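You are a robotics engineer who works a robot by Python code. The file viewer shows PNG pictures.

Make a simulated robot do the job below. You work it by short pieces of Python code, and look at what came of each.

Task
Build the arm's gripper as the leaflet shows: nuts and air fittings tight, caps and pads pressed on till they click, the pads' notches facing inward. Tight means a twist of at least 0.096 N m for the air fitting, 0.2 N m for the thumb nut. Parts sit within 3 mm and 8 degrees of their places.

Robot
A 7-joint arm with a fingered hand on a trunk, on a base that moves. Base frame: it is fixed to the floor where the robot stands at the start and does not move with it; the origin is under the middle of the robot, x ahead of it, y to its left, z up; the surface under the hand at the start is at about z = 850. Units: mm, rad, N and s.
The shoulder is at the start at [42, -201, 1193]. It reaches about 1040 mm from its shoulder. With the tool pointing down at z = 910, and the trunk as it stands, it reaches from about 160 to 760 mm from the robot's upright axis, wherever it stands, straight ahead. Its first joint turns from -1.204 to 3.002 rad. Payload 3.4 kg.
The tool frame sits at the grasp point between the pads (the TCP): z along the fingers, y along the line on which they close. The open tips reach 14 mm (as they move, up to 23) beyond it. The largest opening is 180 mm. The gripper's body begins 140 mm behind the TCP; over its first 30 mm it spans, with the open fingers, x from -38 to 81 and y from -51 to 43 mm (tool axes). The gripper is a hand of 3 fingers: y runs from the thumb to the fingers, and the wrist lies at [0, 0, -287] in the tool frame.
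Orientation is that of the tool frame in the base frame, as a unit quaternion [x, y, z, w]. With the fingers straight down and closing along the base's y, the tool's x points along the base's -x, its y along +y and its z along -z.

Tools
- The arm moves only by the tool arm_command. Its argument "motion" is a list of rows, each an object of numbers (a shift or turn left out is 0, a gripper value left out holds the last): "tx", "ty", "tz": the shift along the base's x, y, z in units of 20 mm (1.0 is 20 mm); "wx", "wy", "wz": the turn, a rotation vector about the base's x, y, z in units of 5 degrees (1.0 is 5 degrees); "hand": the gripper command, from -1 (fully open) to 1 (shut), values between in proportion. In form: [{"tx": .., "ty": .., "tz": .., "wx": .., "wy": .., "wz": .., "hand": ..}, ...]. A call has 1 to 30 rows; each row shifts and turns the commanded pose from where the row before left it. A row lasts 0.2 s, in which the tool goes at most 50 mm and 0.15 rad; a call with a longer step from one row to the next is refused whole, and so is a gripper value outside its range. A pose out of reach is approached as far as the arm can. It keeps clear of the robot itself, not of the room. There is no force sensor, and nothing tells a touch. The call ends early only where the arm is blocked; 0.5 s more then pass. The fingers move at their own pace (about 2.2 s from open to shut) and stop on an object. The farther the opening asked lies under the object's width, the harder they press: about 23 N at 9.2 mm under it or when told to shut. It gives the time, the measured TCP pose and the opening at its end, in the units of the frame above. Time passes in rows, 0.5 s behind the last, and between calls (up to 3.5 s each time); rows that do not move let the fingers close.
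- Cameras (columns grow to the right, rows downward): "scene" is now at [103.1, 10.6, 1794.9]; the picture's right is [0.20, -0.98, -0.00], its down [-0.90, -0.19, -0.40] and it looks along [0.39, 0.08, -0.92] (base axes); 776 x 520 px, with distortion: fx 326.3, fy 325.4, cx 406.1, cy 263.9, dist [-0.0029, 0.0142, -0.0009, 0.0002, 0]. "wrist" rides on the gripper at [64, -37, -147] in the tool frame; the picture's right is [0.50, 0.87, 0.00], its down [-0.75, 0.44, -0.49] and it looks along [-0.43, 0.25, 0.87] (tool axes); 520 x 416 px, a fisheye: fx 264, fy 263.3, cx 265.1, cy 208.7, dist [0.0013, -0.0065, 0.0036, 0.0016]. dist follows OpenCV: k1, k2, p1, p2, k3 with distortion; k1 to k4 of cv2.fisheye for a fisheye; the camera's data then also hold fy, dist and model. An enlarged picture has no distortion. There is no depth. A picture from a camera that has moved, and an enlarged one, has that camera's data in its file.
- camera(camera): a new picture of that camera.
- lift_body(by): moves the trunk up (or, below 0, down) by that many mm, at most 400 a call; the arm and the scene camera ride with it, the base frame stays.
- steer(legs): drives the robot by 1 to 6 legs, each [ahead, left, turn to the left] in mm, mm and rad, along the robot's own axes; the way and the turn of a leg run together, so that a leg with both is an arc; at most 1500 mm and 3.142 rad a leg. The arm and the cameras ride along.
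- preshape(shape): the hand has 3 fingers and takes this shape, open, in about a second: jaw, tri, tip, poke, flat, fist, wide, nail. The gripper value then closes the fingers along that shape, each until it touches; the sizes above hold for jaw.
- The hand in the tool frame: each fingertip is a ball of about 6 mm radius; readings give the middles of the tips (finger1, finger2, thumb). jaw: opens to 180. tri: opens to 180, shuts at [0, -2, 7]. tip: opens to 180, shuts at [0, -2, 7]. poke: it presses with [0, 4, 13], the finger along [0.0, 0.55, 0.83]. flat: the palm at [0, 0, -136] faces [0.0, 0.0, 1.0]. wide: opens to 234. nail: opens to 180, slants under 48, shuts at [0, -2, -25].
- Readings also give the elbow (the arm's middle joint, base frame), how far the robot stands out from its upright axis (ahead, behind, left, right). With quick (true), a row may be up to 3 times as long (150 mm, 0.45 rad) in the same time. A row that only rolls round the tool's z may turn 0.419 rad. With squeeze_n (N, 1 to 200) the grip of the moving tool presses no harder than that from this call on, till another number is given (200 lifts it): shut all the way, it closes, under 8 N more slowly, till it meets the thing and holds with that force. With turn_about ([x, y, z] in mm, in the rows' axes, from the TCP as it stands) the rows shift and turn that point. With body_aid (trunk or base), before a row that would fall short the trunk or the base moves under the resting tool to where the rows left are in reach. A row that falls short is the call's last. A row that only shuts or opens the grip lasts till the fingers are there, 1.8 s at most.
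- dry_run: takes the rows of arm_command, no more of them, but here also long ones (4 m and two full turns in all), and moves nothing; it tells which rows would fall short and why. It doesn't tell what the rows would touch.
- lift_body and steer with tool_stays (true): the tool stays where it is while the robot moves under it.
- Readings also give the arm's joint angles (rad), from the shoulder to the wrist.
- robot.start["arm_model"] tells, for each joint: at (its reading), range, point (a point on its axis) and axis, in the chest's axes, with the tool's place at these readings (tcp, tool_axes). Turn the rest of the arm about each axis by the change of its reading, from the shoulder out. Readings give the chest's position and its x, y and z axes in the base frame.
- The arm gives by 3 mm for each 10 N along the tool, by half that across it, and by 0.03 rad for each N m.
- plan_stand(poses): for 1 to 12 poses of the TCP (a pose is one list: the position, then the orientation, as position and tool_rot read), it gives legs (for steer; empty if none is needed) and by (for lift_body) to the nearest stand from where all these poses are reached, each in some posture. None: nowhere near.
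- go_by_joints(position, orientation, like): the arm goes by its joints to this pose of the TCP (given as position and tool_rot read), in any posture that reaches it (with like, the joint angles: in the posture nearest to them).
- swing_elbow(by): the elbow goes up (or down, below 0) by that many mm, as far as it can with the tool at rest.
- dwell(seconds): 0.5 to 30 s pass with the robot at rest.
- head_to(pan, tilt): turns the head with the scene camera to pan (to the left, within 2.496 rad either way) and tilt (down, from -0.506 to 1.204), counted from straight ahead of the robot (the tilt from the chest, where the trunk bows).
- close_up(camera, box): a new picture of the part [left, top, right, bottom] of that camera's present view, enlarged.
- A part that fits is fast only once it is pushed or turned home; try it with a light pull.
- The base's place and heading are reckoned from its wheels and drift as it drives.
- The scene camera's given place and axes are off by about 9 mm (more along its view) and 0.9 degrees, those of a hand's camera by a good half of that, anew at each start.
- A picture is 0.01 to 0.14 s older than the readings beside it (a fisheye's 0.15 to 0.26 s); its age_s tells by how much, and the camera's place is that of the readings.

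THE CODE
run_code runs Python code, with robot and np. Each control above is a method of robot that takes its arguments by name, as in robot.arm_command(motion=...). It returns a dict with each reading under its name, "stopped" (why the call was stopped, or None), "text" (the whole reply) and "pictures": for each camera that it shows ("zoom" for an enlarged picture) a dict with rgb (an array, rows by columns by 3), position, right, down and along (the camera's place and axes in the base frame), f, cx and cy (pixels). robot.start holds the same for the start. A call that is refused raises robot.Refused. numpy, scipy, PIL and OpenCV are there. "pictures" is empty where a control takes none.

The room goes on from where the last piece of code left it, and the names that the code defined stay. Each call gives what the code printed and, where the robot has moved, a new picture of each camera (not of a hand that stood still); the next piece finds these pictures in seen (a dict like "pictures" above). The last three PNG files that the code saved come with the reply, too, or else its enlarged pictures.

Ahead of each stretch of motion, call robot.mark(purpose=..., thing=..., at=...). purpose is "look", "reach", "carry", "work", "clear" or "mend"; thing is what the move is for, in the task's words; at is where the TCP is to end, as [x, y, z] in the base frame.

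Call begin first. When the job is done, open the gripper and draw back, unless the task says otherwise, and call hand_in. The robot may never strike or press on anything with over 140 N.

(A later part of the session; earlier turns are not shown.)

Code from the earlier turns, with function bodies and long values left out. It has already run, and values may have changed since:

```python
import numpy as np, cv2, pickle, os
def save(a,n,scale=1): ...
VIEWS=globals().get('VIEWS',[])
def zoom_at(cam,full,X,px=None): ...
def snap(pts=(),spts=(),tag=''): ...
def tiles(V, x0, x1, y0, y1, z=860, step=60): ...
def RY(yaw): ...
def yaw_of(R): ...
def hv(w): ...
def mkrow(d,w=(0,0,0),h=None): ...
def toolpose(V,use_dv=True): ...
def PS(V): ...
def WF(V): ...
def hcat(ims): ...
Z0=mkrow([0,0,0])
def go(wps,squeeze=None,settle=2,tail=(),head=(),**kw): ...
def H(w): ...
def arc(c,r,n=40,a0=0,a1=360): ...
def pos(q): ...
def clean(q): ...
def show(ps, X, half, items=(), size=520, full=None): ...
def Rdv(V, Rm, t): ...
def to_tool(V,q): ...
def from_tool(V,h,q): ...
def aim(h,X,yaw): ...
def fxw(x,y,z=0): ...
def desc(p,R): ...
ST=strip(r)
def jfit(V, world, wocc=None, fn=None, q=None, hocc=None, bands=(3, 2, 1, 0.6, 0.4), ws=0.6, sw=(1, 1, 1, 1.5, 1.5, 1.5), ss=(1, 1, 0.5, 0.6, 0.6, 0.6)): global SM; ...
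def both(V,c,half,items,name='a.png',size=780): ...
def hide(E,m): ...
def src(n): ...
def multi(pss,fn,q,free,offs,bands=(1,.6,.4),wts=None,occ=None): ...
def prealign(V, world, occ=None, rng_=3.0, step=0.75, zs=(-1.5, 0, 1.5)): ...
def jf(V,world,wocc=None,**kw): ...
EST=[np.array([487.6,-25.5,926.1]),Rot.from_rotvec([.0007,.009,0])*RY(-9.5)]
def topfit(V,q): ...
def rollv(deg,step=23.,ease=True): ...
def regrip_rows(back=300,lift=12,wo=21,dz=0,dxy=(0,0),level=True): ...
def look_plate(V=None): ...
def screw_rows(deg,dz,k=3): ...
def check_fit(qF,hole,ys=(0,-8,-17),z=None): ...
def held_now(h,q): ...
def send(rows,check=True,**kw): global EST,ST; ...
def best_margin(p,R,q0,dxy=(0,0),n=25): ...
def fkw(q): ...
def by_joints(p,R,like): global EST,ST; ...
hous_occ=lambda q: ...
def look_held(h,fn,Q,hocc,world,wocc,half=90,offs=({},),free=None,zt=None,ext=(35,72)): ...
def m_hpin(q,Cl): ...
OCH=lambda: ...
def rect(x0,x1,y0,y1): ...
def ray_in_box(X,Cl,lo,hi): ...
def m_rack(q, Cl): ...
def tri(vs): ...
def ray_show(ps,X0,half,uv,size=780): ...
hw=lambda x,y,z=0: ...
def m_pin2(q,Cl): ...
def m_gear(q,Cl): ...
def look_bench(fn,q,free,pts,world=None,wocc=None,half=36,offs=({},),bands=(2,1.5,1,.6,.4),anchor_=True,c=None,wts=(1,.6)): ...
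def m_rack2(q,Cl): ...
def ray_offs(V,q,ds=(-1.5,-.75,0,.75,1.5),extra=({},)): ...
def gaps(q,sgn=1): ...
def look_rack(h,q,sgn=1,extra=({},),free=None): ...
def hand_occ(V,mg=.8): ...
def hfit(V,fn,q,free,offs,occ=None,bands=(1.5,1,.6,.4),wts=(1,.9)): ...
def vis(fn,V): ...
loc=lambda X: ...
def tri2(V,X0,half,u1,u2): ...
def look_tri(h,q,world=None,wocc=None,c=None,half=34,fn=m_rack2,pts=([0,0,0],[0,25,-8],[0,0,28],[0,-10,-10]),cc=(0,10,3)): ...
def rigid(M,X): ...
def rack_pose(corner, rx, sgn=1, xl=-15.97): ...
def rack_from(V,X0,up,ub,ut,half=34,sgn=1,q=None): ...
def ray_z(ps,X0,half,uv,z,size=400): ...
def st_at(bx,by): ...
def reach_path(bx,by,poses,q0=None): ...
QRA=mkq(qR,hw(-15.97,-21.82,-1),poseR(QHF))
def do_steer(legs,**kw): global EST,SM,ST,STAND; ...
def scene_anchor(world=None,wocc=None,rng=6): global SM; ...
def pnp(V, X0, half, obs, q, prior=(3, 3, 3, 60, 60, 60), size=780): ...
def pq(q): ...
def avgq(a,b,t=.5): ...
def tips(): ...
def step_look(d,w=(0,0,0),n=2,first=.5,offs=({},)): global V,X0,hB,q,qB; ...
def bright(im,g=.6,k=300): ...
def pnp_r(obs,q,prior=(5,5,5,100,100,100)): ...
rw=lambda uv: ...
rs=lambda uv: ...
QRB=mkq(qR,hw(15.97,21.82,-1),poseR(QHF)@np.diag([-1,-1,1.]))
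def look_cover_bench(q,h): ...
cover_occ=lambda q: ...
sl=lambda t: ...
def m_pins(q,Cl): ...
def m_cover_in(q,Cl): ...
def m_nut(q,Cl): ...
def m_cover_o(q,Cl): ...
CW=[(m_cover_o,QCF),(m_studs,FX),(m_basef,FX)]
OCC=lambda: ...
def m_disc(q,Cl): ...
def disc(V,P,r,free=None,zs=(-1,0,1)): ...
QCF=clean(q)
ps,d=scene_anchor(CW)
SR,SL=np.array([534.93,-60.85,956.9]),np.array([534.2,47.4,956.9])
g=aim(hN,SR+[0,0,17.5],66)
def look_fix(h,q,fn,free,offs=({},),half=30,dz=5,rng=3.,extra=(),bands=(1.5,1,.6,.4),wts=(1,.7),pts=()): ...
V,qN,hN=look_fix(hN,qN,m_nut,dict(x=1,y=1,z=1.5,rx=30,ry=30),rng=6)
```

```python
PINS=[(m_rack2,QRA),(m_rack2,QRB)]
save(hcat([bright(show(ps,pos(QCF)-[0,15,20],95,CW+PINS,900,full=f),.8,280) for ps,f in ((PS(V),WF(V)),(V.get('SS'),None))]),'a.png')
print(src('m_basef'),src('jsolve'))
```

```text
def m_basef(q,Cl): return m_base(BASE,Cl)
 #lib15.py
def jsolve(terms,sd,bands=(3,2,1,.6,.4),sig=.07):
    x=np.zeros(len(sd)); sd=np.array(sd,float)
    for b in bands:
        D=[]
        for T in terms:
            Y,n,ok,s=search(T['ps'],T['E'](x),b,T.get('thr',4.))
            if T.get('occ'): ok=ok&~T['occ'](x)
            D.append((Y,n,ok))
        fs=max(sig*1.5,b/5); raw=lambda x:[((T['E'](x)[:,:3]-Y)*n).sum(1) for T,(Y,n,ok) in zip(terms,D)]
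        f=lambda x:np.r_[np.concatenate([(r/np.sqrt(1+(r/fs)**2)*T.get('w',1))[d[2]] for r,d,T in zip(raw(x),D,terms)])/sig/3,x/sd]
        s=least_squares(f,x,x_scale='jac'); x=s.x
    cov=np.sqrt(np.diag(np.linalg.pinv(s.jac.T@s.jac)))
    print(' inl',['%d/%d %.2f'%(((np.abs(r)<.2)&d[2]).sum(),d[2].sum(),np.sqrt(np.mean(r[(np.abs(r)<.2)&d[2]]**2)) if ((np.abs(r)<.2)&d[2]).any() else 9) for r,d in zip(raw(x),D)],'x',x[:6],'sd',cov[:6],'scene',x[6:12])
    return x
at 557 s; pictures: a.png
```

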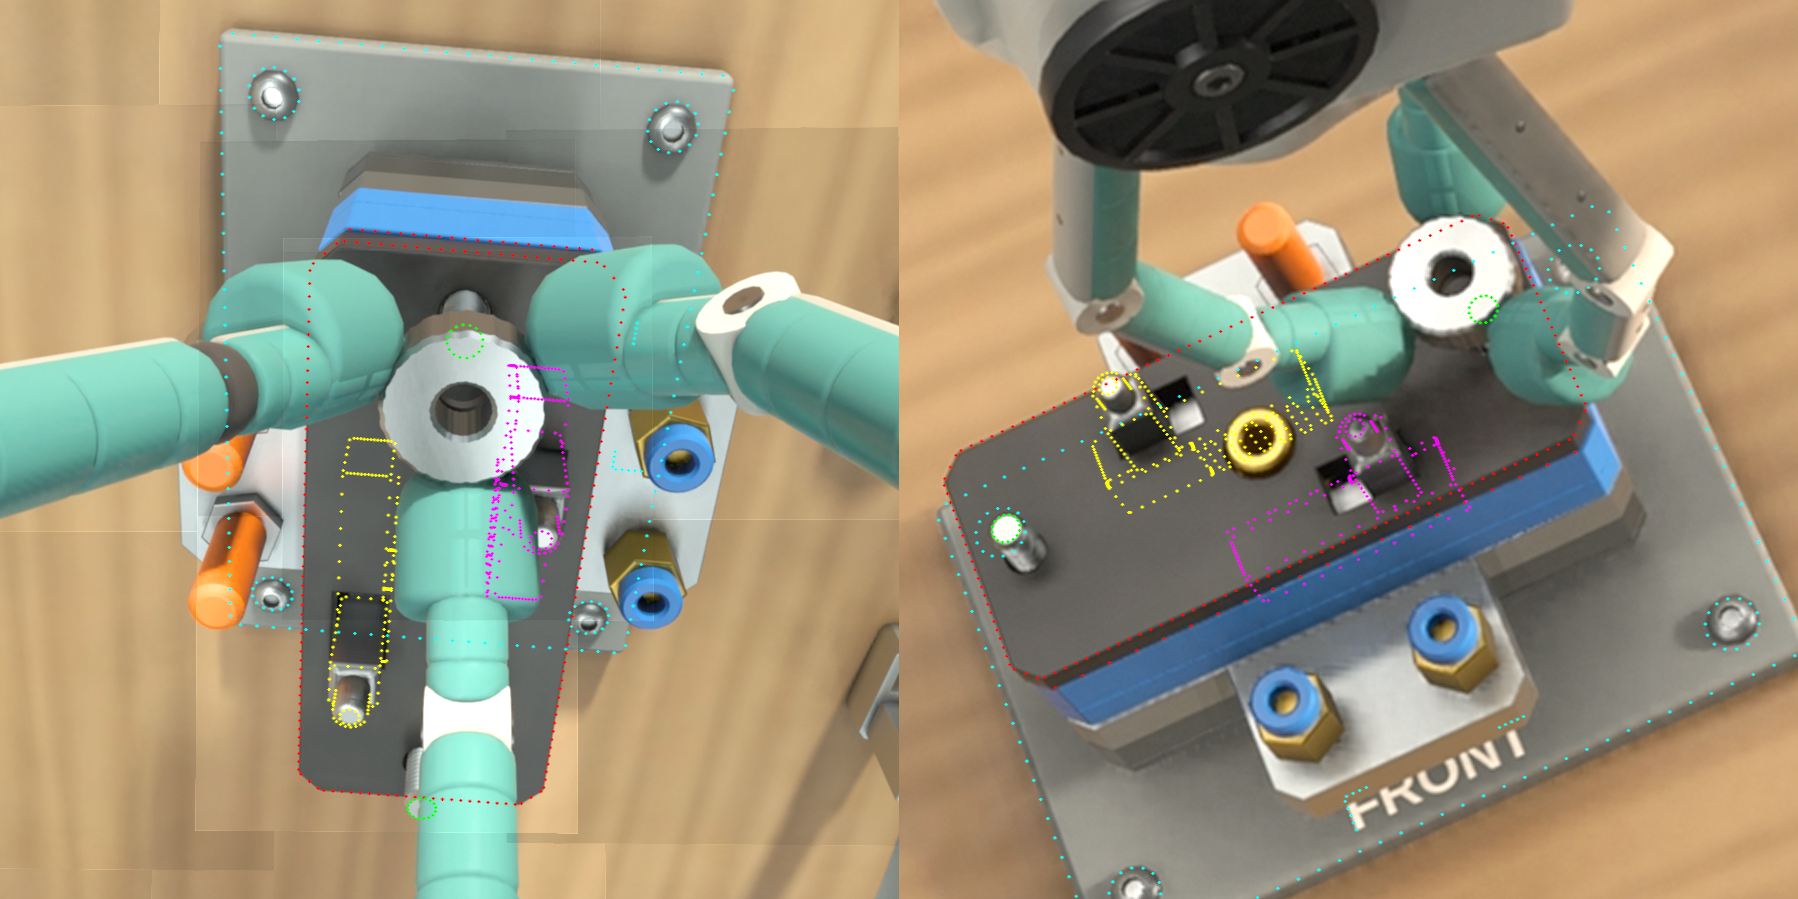

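```python
ray=PS(V)[0]['position']-pos(qN); ray/=np.linalg.norm(ray)
offs=[dict(x=ray[0]*t,y=ray[1]*t,z=ray[2]*t,r=-t*12.9/170,ri=-t*5.2/170) for t in (1,2,3,4,5)]
q=multi([PS(V),V['SS']],m_nut,{**qN,'rx':0,'ry':0},dict(x=1,y=1,z=1.5,r=.4,ri=.3,h=1,c=.3,rx=30,ry=30),offs,bands=(1,.6,.4),wts=[1,1])
qN=clean(q); hN=to_tool(V,qN); print(hN[0],pos(qN)-SR,ST['fingertips'])
both(V,pos(qN)-[0,0,5],22,[(m_nut,qN)]+CW[:2])
```

```text
x=534.72(0.06) y=-58.27(0.06) z=978.66(0.14) r=12.42(0.09) ri=5.00(0.05) h=10.51(0.36) c=0.41(0.16) rx=-0.58(15.38) ry=-0.55(13.14) | inl ['49/88 0.10', '43/88 0.09']
[ 1.87 -0.5  -0.79] [-0.21  2.58 21.76] [[13.8, 9.6, 6.7], [-13.0, 7.5, 7.3], [0.6, -15.6, 6.4]]
at 557 s; pictures: a.png
```

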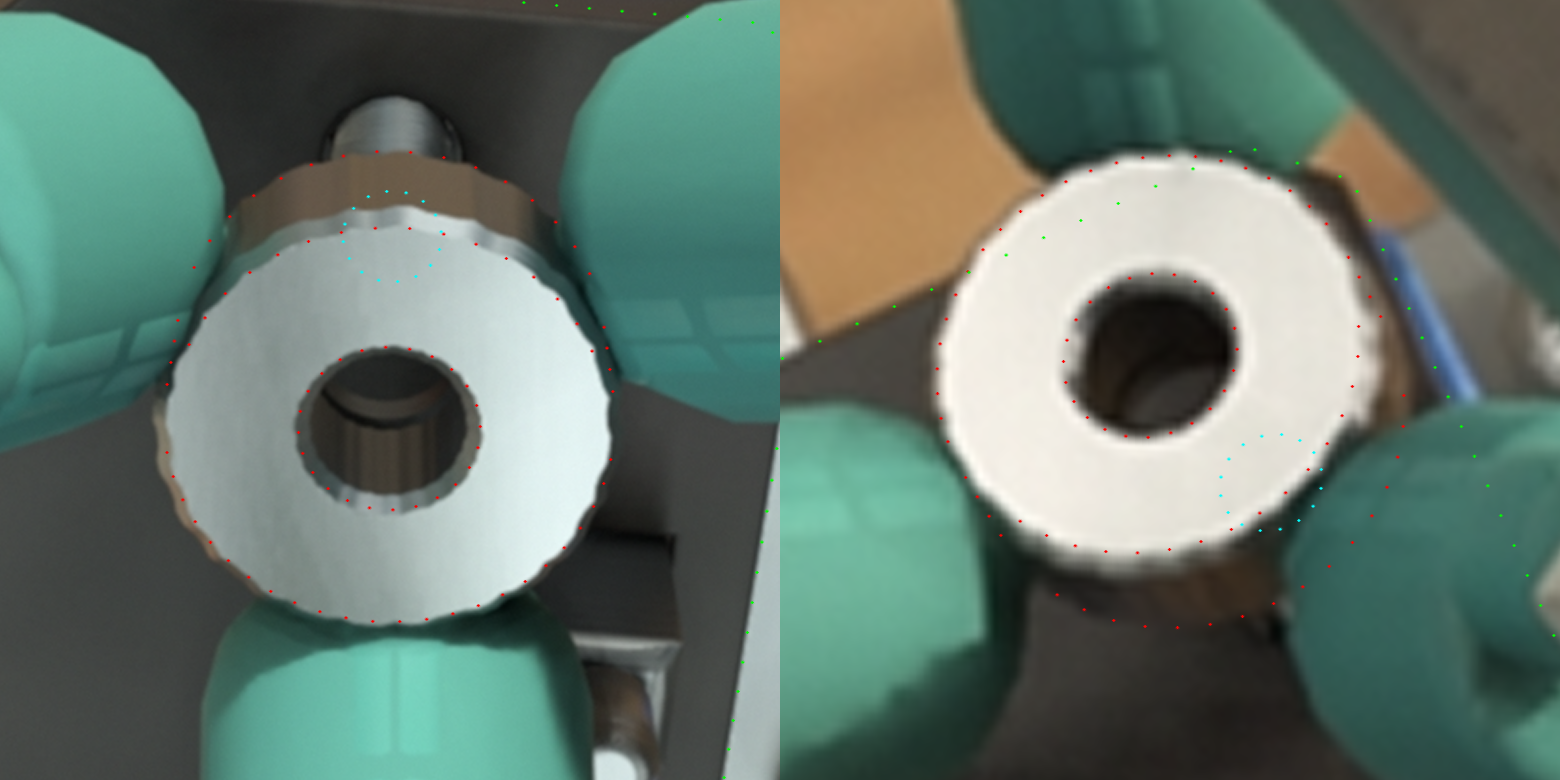

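```python
qN.update(r=12.75,c=.6,ri=5.1,h=11.6,rx=0,ry=0)
hN=(np.array([1.1,-.15,.8]),hN[1]); g=aim(hN,SR+[0,0,15],66)
robot.mark(purpose='carry',thing='thumb nut',at=[float(v) for v in g])
go([g],yaw=66,v=4,acc=3,vend=1.5,settle=4)
V,qN,hN=look_fix(hN,qN,m_nut,dict(x=1,y=1,z=2),offs=[dict(x=ray[0]*t,y=ray[1]*t,z=ray[2]*t) for t in (-2,-1,0,1,2)],half=22,wts=(1,1)); print(pos(qN)-SR); tips()
```

```text
t 558.9 pos [533.6, -67.4, 972.1] yaw 65.9 lean(mrad) 2 4 w 22.4 q [1.655, 0.452, -1.391, 1.99, 1.648, -1.735, -1.182] stopped None
   read-est [-1.64 -7.62 -0.6 ] rot [ 3.86 -2.27 -1.43]
prealign [-0.85  0.2  -1.4 ] 2.25
 inl ['169/201 0.07', '150/251 0.09'] x [ 0.09  0.46  0.08 -0.94  0.61 -1.28] sd [0.19 0.15 0.15 0.71 0.71 0.63] scene [-0.1   0.   -0.   -0.02  0.   -0.11]
tool [534.49 -59.26 971.32] yaw 65.87 tilt [ 3.03 -3.42] vs est [-0.75  0.52 -1.38]
x=533.86(0.05) y=-60.68(0.08) z=972.25(0.15) | inl ['41/88 0.08', '24/88 0.09']
in tool [ 1.55 -0.   -0.94]
[-1.07  0.17 15.35]
w 22.4 r [16.81 15.01 15.61] az [ 34.82 150.02 -87.8 ] z [6.7 7.3 6.4] [4.189, -1.745]
at 559 s; pictures: scene, wrist, a.png
```

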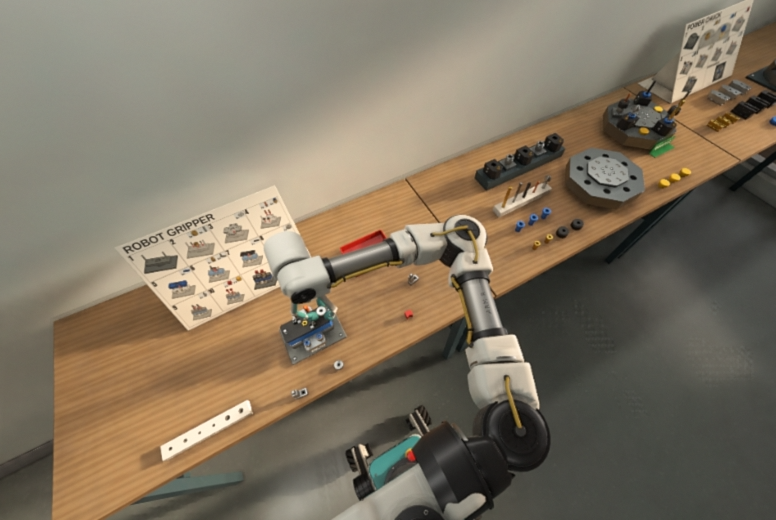

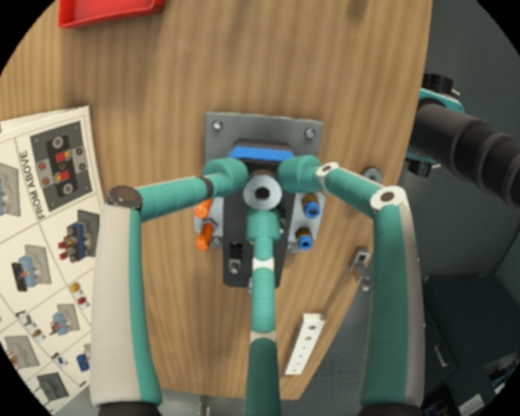

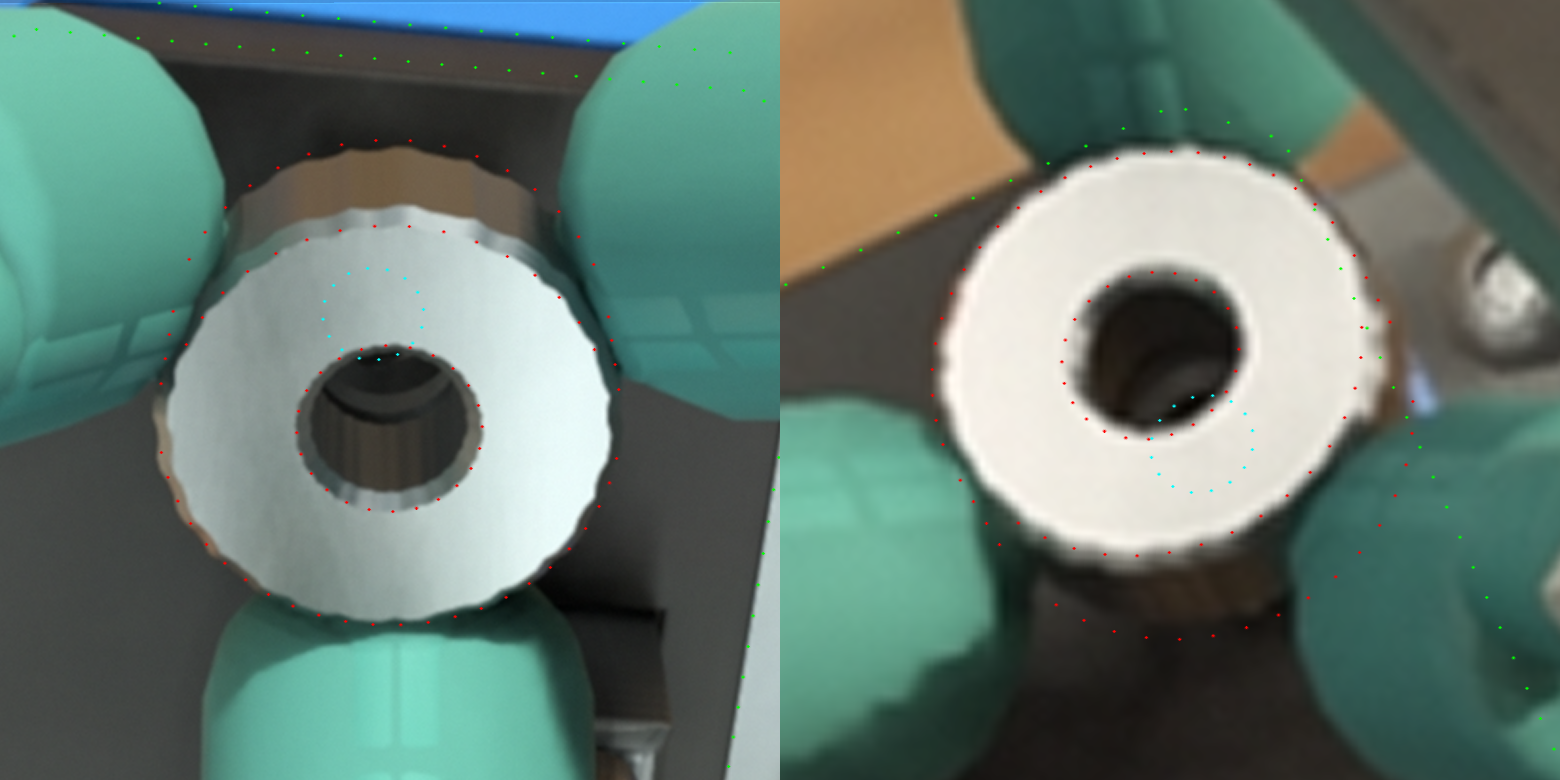

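```python
qN['h']=10.8
robot.mark(purpose='carry',thing='thumb nut',at=[535.4,-59.4,963.7])
send([mkrow([.6,-.1,-1.0]),mkrow([.3,-.1,-2.2]),mkrow([0,0,-2.2]),mkrow([0,0,-2.2])]+[Z0]*3)
V,qN,hN=look_fix(hN,qN,m_nut,dict(x=1,y=1,z=2),offs=[dict(x=ray[0]*t,y=ray[1]*t,z=ray[2]*t) for t in (-2,-1,0,1,2)],half=22,wts=(1,1)); print(pos(qN)-SR); tips()
```

```text
t 561.1 pos [535.1, -68.7, 963.7] yaw 65.9 lean(mrad) 2 4 w 22.0 q [1.642, 0.457, -1.398, 1.991, 1.634, -1.726, -1.185] stopped None
   read-est [-0.29 -9.24 -0.02] rot [0.82 1.15 0.79]
prealign [ 0.2  -0.85  1.4 ] 2.32
 inl ['162/195 0.08', '154/260 0.09'] x [-0.13  0.82 -0.17 -1.61 -0.13 -1.61] sd [0.22 0.19 0.17 0.87 0.83 0.75] scene [-0.03 -0.02 -0.02  0.    0.02 -0.15]
tool [535.61 -59.72 964.82] yaw 65.96 tilt [ 4.54 -2.89] vs est [ 0.22 -0.26  1.1 ]
x=534.95(0.05) y=-60.70(0.08) z=965.23(0.15) | inl ['45/88 0.08', '14/88 0.10']
in tool [ 1.15  0.2  -0.42]
[0.02 0.15 8.33]
w 22.0 r [16.81 15.45 15.8 ] az [ 34.82 146.62 -89.64] z [6.7 7.3 7.2] [4.189, -1.745]
at 561 s; pictures: scene, wrist, a.png
```

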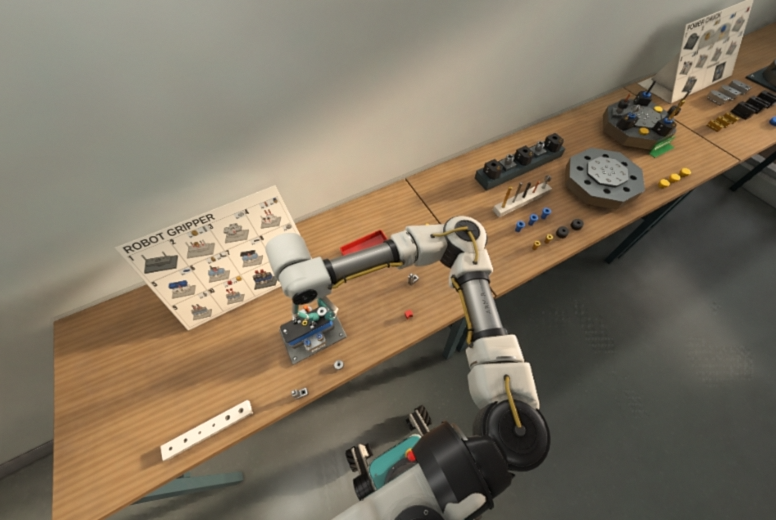

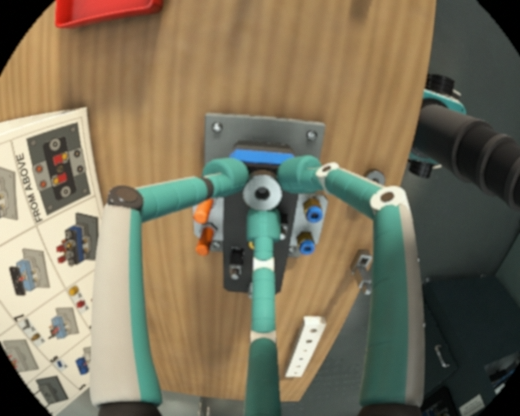

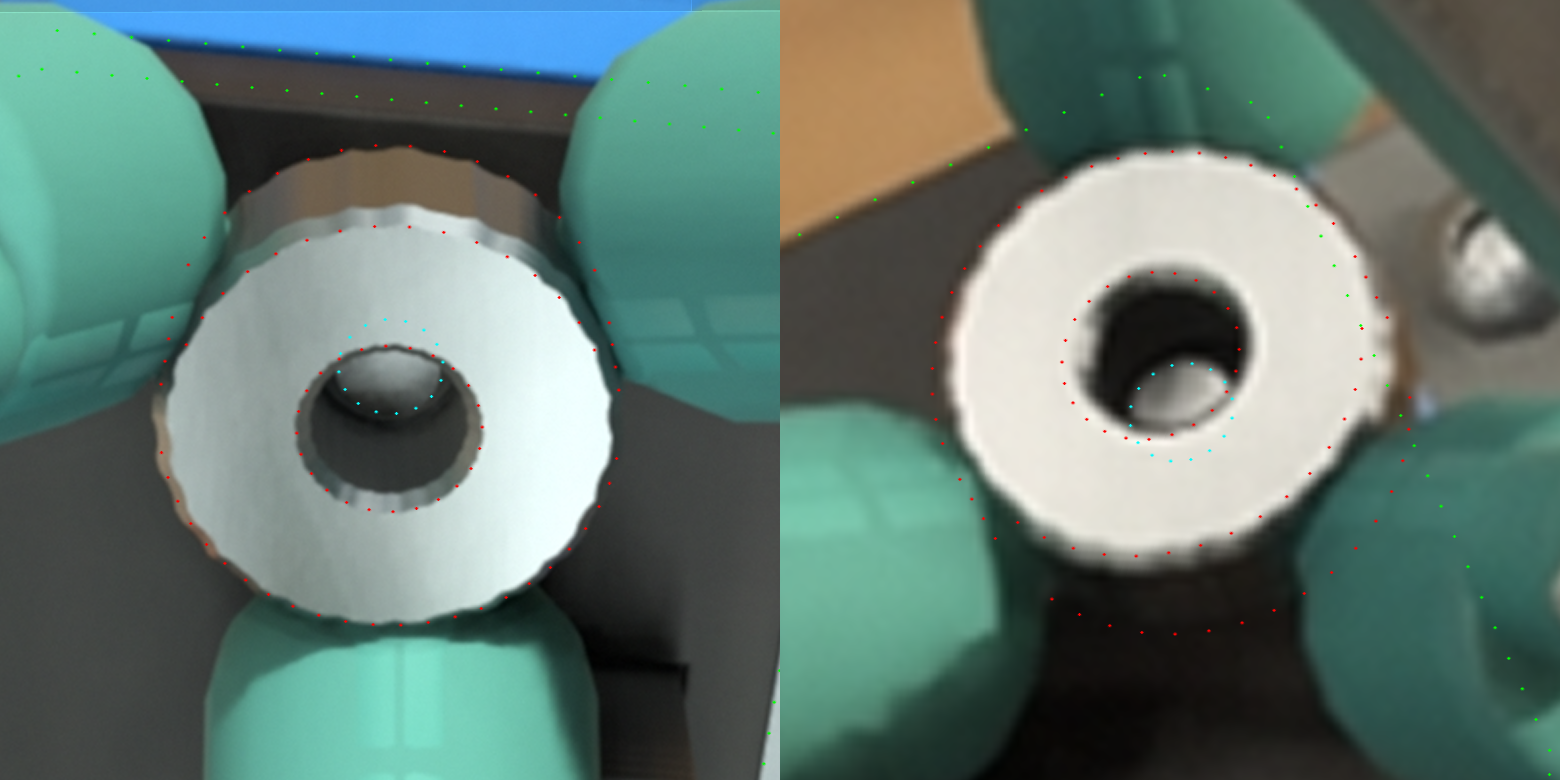

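```python
robot.mark(purpose='carry',thing='thumb nut',at=[535.6,-59.7,961.3])
send([mkrow([0,0,-1.75])]*2+[Z0]*3)
NO=[dict(x=ray[0]*t,y=ray[1]*t,z=ray[2]*t) for t in (-2,-1,0,1,2,3)]
V,qN,hN=look_fix(hN,qN,m_nut,dict(x=1,y=1,z=2),offs=NO,half=22,wts=(1,1)); print(pos(qN)-SR); tips()
```

```text
t 562.2 pos [534.6, -67.9, 959.6] yaw 66.5 lean(mrad) -1 2 w 21.6 q [1.637, 0.457, -1.401, 1.988, 1.63, -1.726, -1.199] stopped None
   read-est [-1.01 -8.18 -1.72] rot [-2.88  3.96  9.3 ]
prealign [ 0.2 -0.5 -0.7] 2.52
 inl ['166/214 0.06', '163/266 0.09'] x [-0.33 -0.01  0.19 -0.77  0.13 -2.46] sd [0.18 0.19 0.16 0.82 0.74 0.6 ] scene [ 0.06  0.02 -0.01  0.01  0.01 -0.13]
tool [535.64 -60.34 960.76] yaw 66.46 tilt [1.83 0.77] vs est [ 0.03 -0.61 -0.56]
x=534.95(0.05) y=-60.37(0.08) z=961.47(0.15) | inl ['45/88 0.07', '28/88 0.11']
in tool [ 0.3   0.63 -0.71]
[0.02 0.48 4.57]
w 21.6 r [16.91 15.45 15.8 ] az [ 39.24 146.62 -89.64] z [6.7 7.3 7.2] [4.189, -1.745]
at 562 s; pictures: scene, wrist, a.png
```

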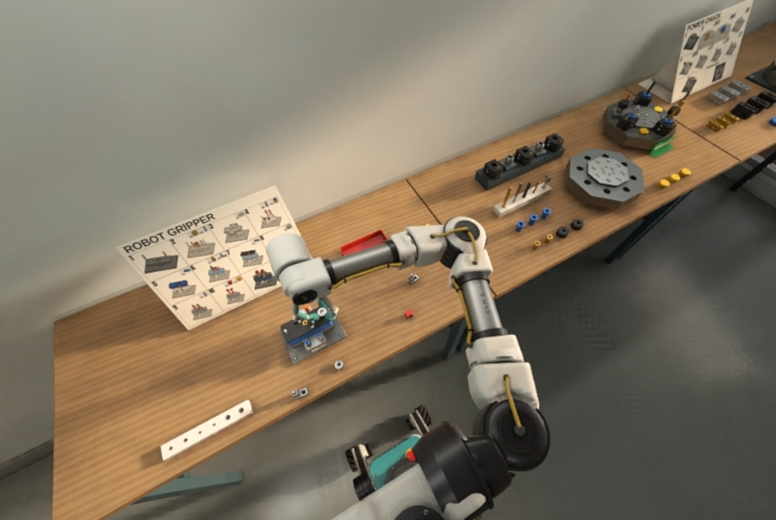

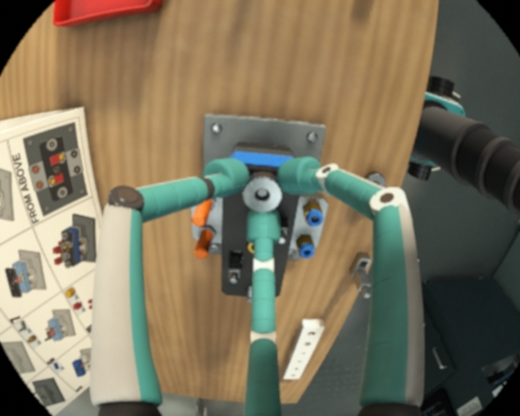

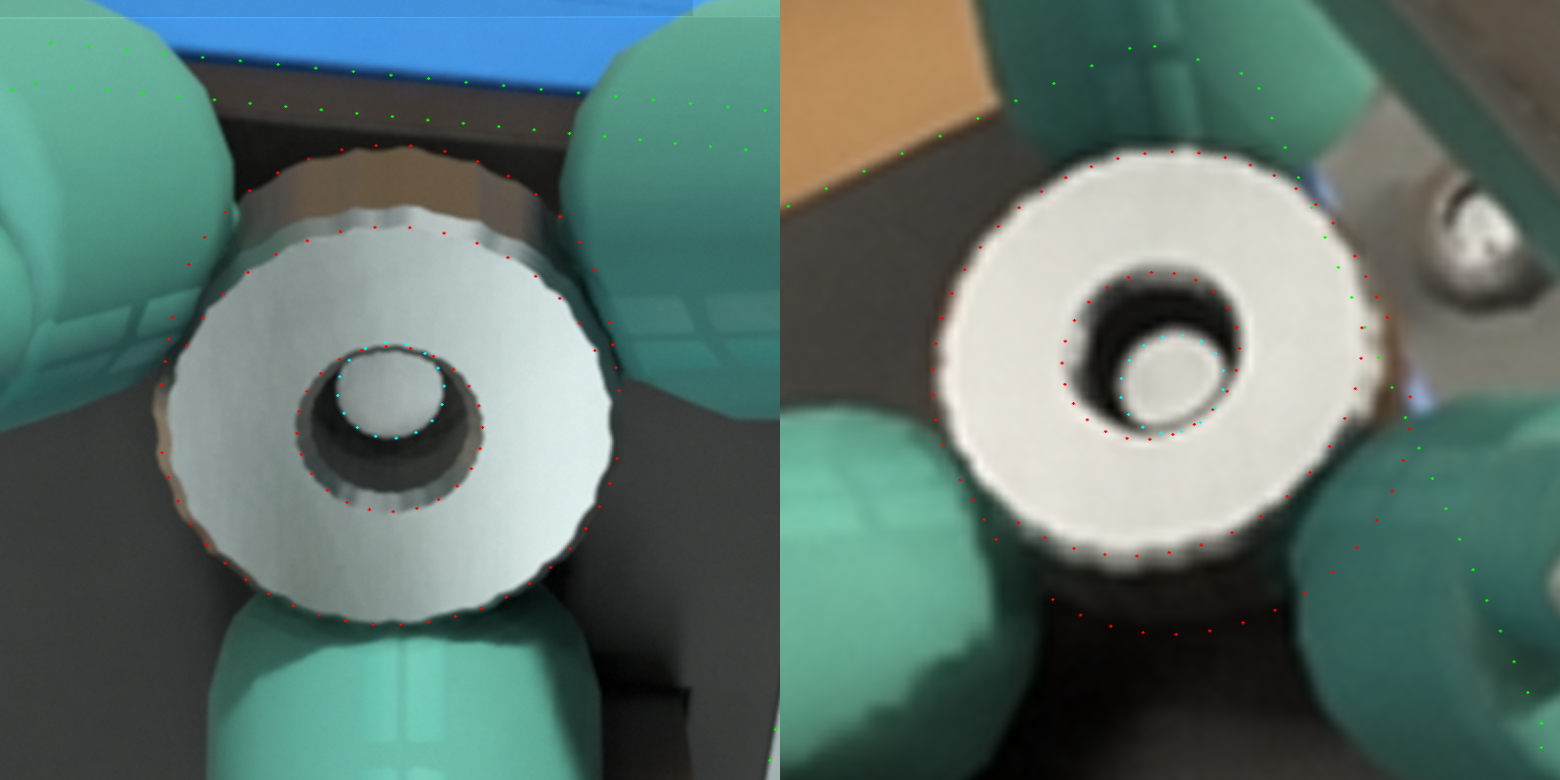

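```python
robot.mark(purpose='carry',thing='thumb nut',at=[535.4,-60.3,956.5])
send([mkrow([-.1,0,-2.2]),mkrow([-.1,0,-2.1])]+[Z0]*3)
V,qN,hN=look_fix(hN,qN,m_nut,dict(x=1,y=1,z=2),offs=NO,half=22,wts=(1,1)); print(pos(qN)-SR); tips()
```

```text
t 563.3 pos [534.2, -67.4, 958.6] yaw 66.5 lean(mrad) 1 3 w 22.4 q [1.634, 0.457, -1.403, 1.99, 1.625, -1.724, -1.199] stopped None
   read-est [-1.24 -7.06  2.14] rot [ 0.94 -1.34  0.54]
prealign [0.2  1.25 2.1 ] 2.3
 inl ['171/215 0.07', '164/261 0.09'] x [-0.26 -1.06  1.15 -0.52 -0.1  -1.11] sd [0.16 0.18 0.16 0.8  0.71 0.57] scene [ 0.    0.03 -0.02 -0.02 -0.02 -0.08]
tool [535.48 -60.22 959.66] yaw 66.46 tilt [ 2.52 -1.15] vs est [0.03 0.11 3.21]
x=534.92(0.05) y=-60.37(0.08) z=961.60(0.15) | inl ['46/88 0.07', '26/88 0.12']
in tool [ 0.36  0.45 -1.94]
[-0.01  0.48  4.7 ]
w 22.4 r [16.54 15.45 15.8 ] az [ 37.63 146.62 -89.64] z [5.8 7.3 7.2] [4.189, -1.745]
at 563 s; pictures: scene, wrist, a.png
```

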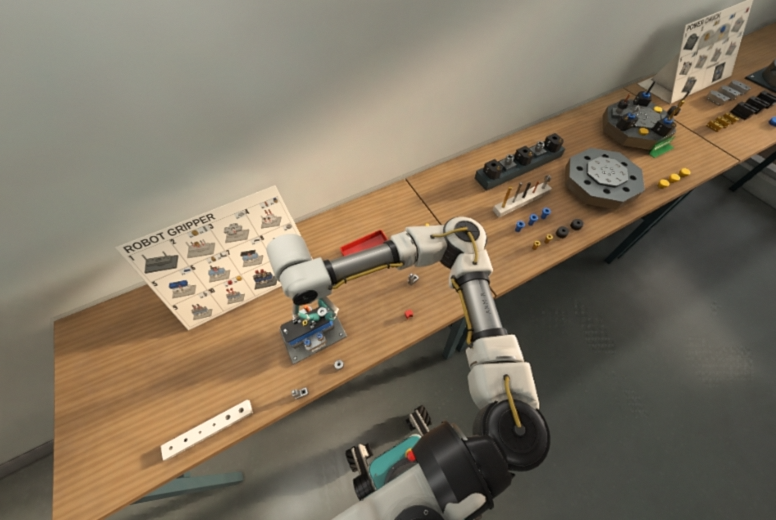

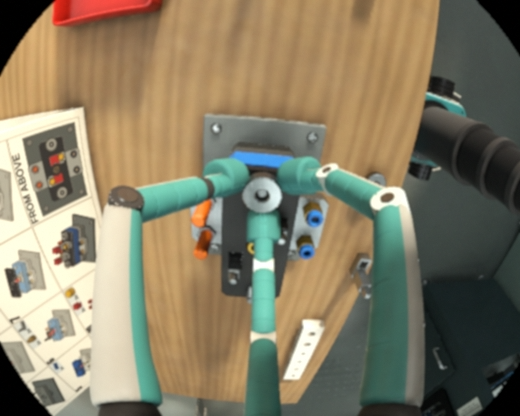

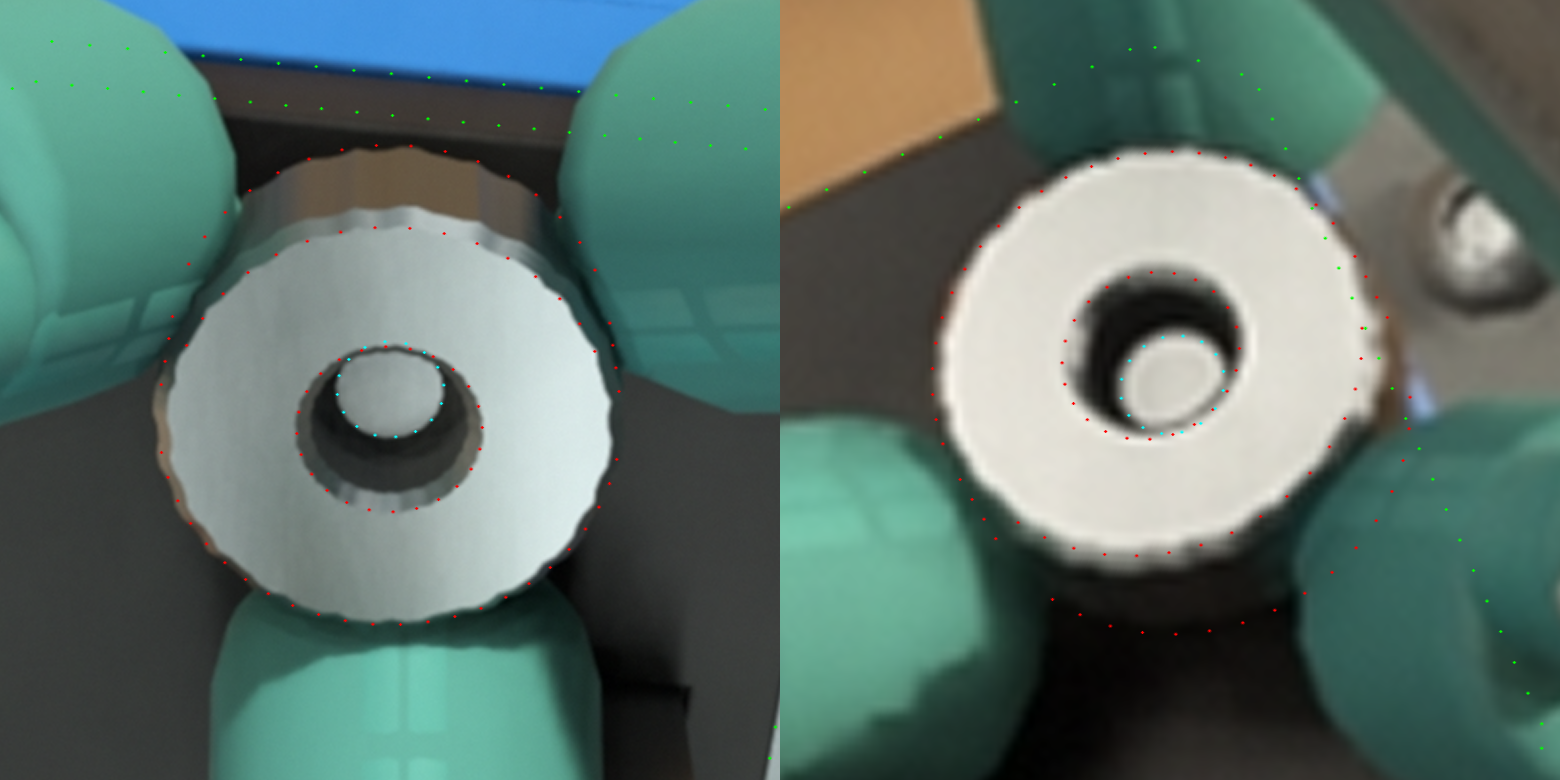

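```python
robot.mark(purpose='work',thing='thumb nut',at=[535.2,-60.3,959.2])
e=EST[0].copy()
send([mkrow([-.3,0,2.7],[0,0,-np.radians(3)])]+rollv(75,step=20)+[Z0]*3); EST[0]=e+[-.3,0,-.3]
def look_nut(S,z,half=22,free=None,show_=True):
    global V,qN,hN
    qN.update(x=S[0],y=S[1],z=z)
    V,qN,hN=look_fix(None,qN,m_nut,free or dict(x=.3,y=.3,z=2),offs=[dict(z=t) for t in (-1.5,-.75,0,.75,1.5)],half=half,wts=(1,1),bands=(1,.6,.4)); tips(); print('nut top %.2f'%qN['z'],'tool off axis',EST[0][:2]-S[:2])
SR=np.array([534.93,-60.45,956.9])
look_nut(SR,961.2)
```

```text
t 565.2 pos [534.0, -69.3, 959.8] yaw -11.6 lean(mrad) 0 2 w 22.4 q [1.663, 0.463, -1.429, 1.991, 1.644, -1.7, 0.162] stopped None
   read-est [-1.18 -9.08 -2.56] rot [ 2.59  2.5  -0.87]
prealign [ 0.55 -1.2   0.7 ] 2.1
 inl ['112/165 0.09', '167/260 0.09'] x [-0.35  0.34  0.52 -0.48 -0.3   1.21] sd [0.22 0.28 0.15 1.05 0.91 0.68] scene [ 0.11 -0.05 -0.   -0.02 -0.02 -0.11]
tool [535.4  -61.06 960.6 ] yaw -11.50 tilt [ 2.31 -1.66] vs est [ 0.22 -0.84  1.24]
x=534.71(0.21) y=-60.04(0.08) z=961.89(0.45) | inl ['44/88 0.07', '17/88 0.11']
in tool [ 0.88  0.87 -1.29]
w 22.4 r [17.53 15.45 15.8 ] az [ 34.78 146.62 -89.64] z [7.4 7.3 7.2] [2.793, -3.142]
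nut top 961.89 tool off axis [ 0.47 -0.61]
at 565 s; pictures: scene, wrist, a.png
```

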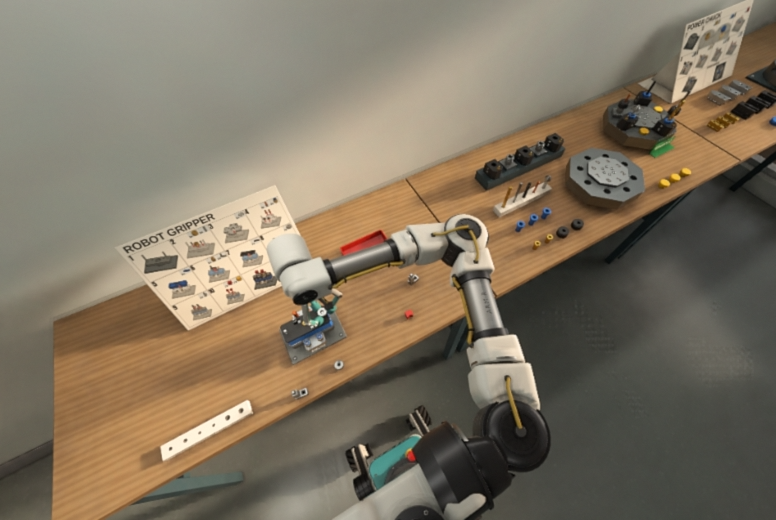

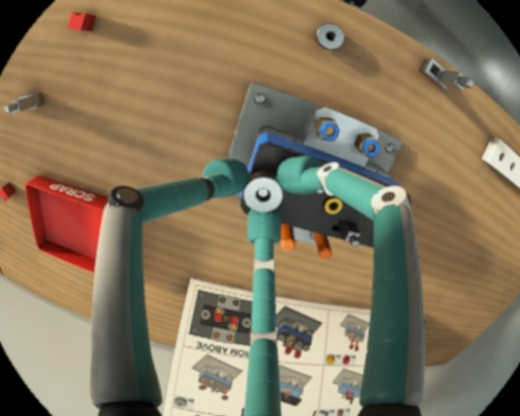

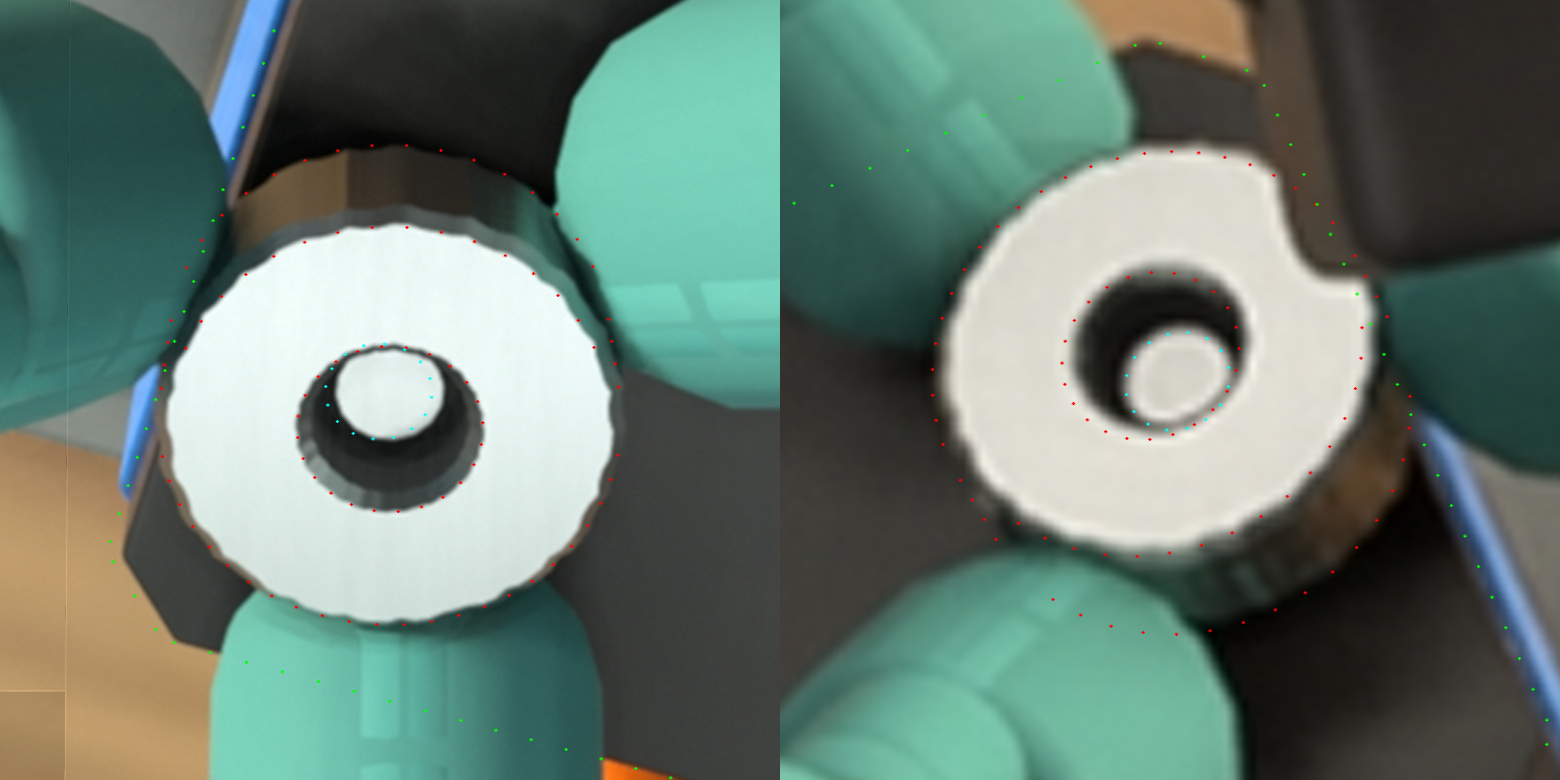

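```python
def knurl(q,r,z,a0,a1,n):
    a=np.radians(np.linspace(a0,a1,n)); k=q.get('nk',24); ph=np.abs(((a*k/(2*np.pi))%1)-.5)*2; rr=r+q.get('ka',.3)*(ph-.5)
    return np.stack([rr*np.cos(a),rr*np.sin(a),np.full(n,float(z)),-np.sin(a),np.cos(a),0*a],1)
def m_nutstud(q,Cl):
    E=arc((0,0,-q['dz']),3.0,24); X=E[:,:3]; t=(0-X[:,2])/(Cl[2]-X[:,2]); Y=X+(Cl-X)*t[:,None]
    return np.vstack([arc((0,0,0),q['ri'],24),arc((0,0,0),q['r']-q['c'],48),hide(E,(np.hypot(Y[:,0],Y[:,1])>4.0)&(q['dz']>0))])
def nut_dz(V,q,dz,h=False):
    r=multi([PS(V)],vis(m_nutstud,V) if h else m_nutstud,{**q,'dz':dz},dict(x=1,y=1,dz=1),[dict(x=a,y=b) for a in (-.5,.5) for b in (-.5,.5)],bands=(.8,.5,.35)); return clean(r)
for W,d0 in ((VIEWS[-3],4.6),(VIEWS[-2],4.6),(V,4.4)):
    r=nut_dz(W,{**qN,'z':961.4},d0)
print(to_tool(V,r)[0])
save(show(PS(V),pos(r),15,[(m_nutstud,r)],700),'a.png')
```

```text
x=534.95(0.04) y=-60.34(0.05) dz=4.92(0.18) | inl ['66/96 0.05']
x=534.92(0.04) y=-60.28(0.05) dz=4.95(0.18) | inl ['67/96 0.05']
x=534.92(0.06) y=-59.97(0.04) dz=4.61(0.19) | inl ['67/96 0.06']
[ 0.69  0.98 -0.8 ]
at 565 s; pictures: a.png
```

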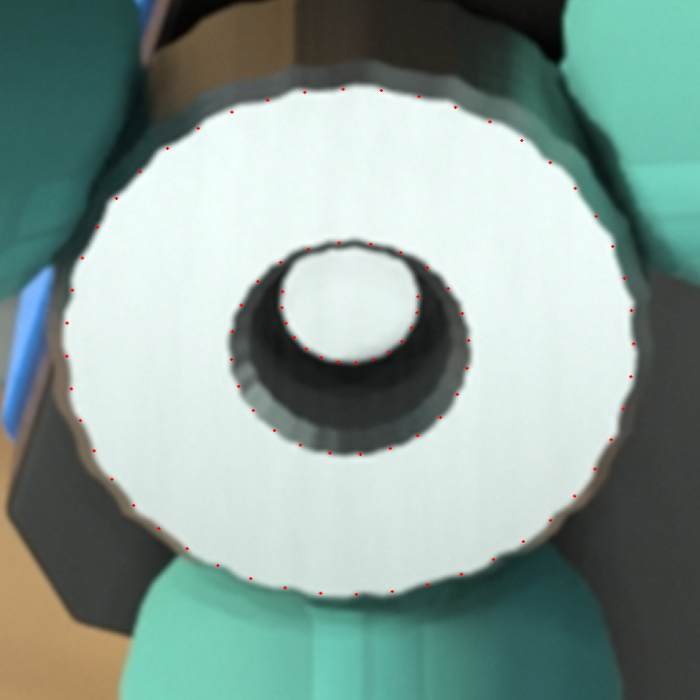

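```python
robot.mark(purpose='work',thing='thumb nut',at=[534.9,-60.4,971.5])
ztop=956.9+4.61
dxy=np.array([534.92,-59.97])-EST[0][:2]; dz=ztop+13+3-EST[0][2]+1.0; print(dxy,dz)
tilt=(EST[1]*RY(yaw_of(EST[1])).inv()).as_rotvec()
rows=[H(31),mkrow([0,0,dz*.45],[-tilt[0],-tilt[1],0]),mkrow([dxy[0],dxy[1],dz*.4],[0,0,np.radians(3)]),mkrow([0,0,dz*.15],[0,0,np.radians(8)])]
rv=rollv(-(171.5-11-8),ease=False); rv[1]['hand']=hv(11); rows+=rv+[mkrow([0,0,-1.5],[0,0,np.radians(6)]),mkrow([0,0,-1],[0,0,np.radians(2)])]
send(rows+[Z0]*2)
look_nut(SR,ztop); r=nut_dz(V,{**qN,'z':ztop},4.6,True); print(to_tool(V,r)[0])
```

```text
[-0.48  1.09] 17.911643620674226
t 569.2 pos [533.3, -67.4, 975.1] yaw 159.9 lean(mrad) -1 6 w 11.3 q [1.609, 0.447, -1.344, 1.984, 1.627, -1.775, -2.822] stopped None
   read-est [-1.62 -7.43 -0.91] rot [ 6.25  0.93 -2.52]
prealign [ 0.2  -0.85 -0.7 ] 2.37
 inl ['151/209 0.08', '153/254 0.09'] x [-0.19  0.35  0.09 -1.43 -0.33 -1.11] sd [0.18 0.24 0.13 0.9  0.78 0.69] scene [-0.09 -0.02  0.03 -0.   -0.02 -0.09]
tool [534.97 -60.61 975.39] yaw 159.80 tilt [4.24 0.14] vs est [ 0.05 -0.64 -0.62]
x=534.88(0.07) y=-60.76(0.06) z=961.10(0.18) | inl ['30/88 0.09', '12/88 0.08']
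in tool [-0.01  0.24 14.29]
w 11.3 r [10.32 12.09 11.5 ] az [ 33.54 150.26 -91.  ] z [6.9 6.6 7.2] [5.76, -0.175]
nut top 961.10 tool off axis [ 0.04 -0.16]
x=535.01(0.00) y=-60.80(0.22) dz=4.79(0.25) | inl ['17/96 0.07']
[ 0.13  0.23 13.87]
at 569 s; pictures: scene, wrist, a.png
```

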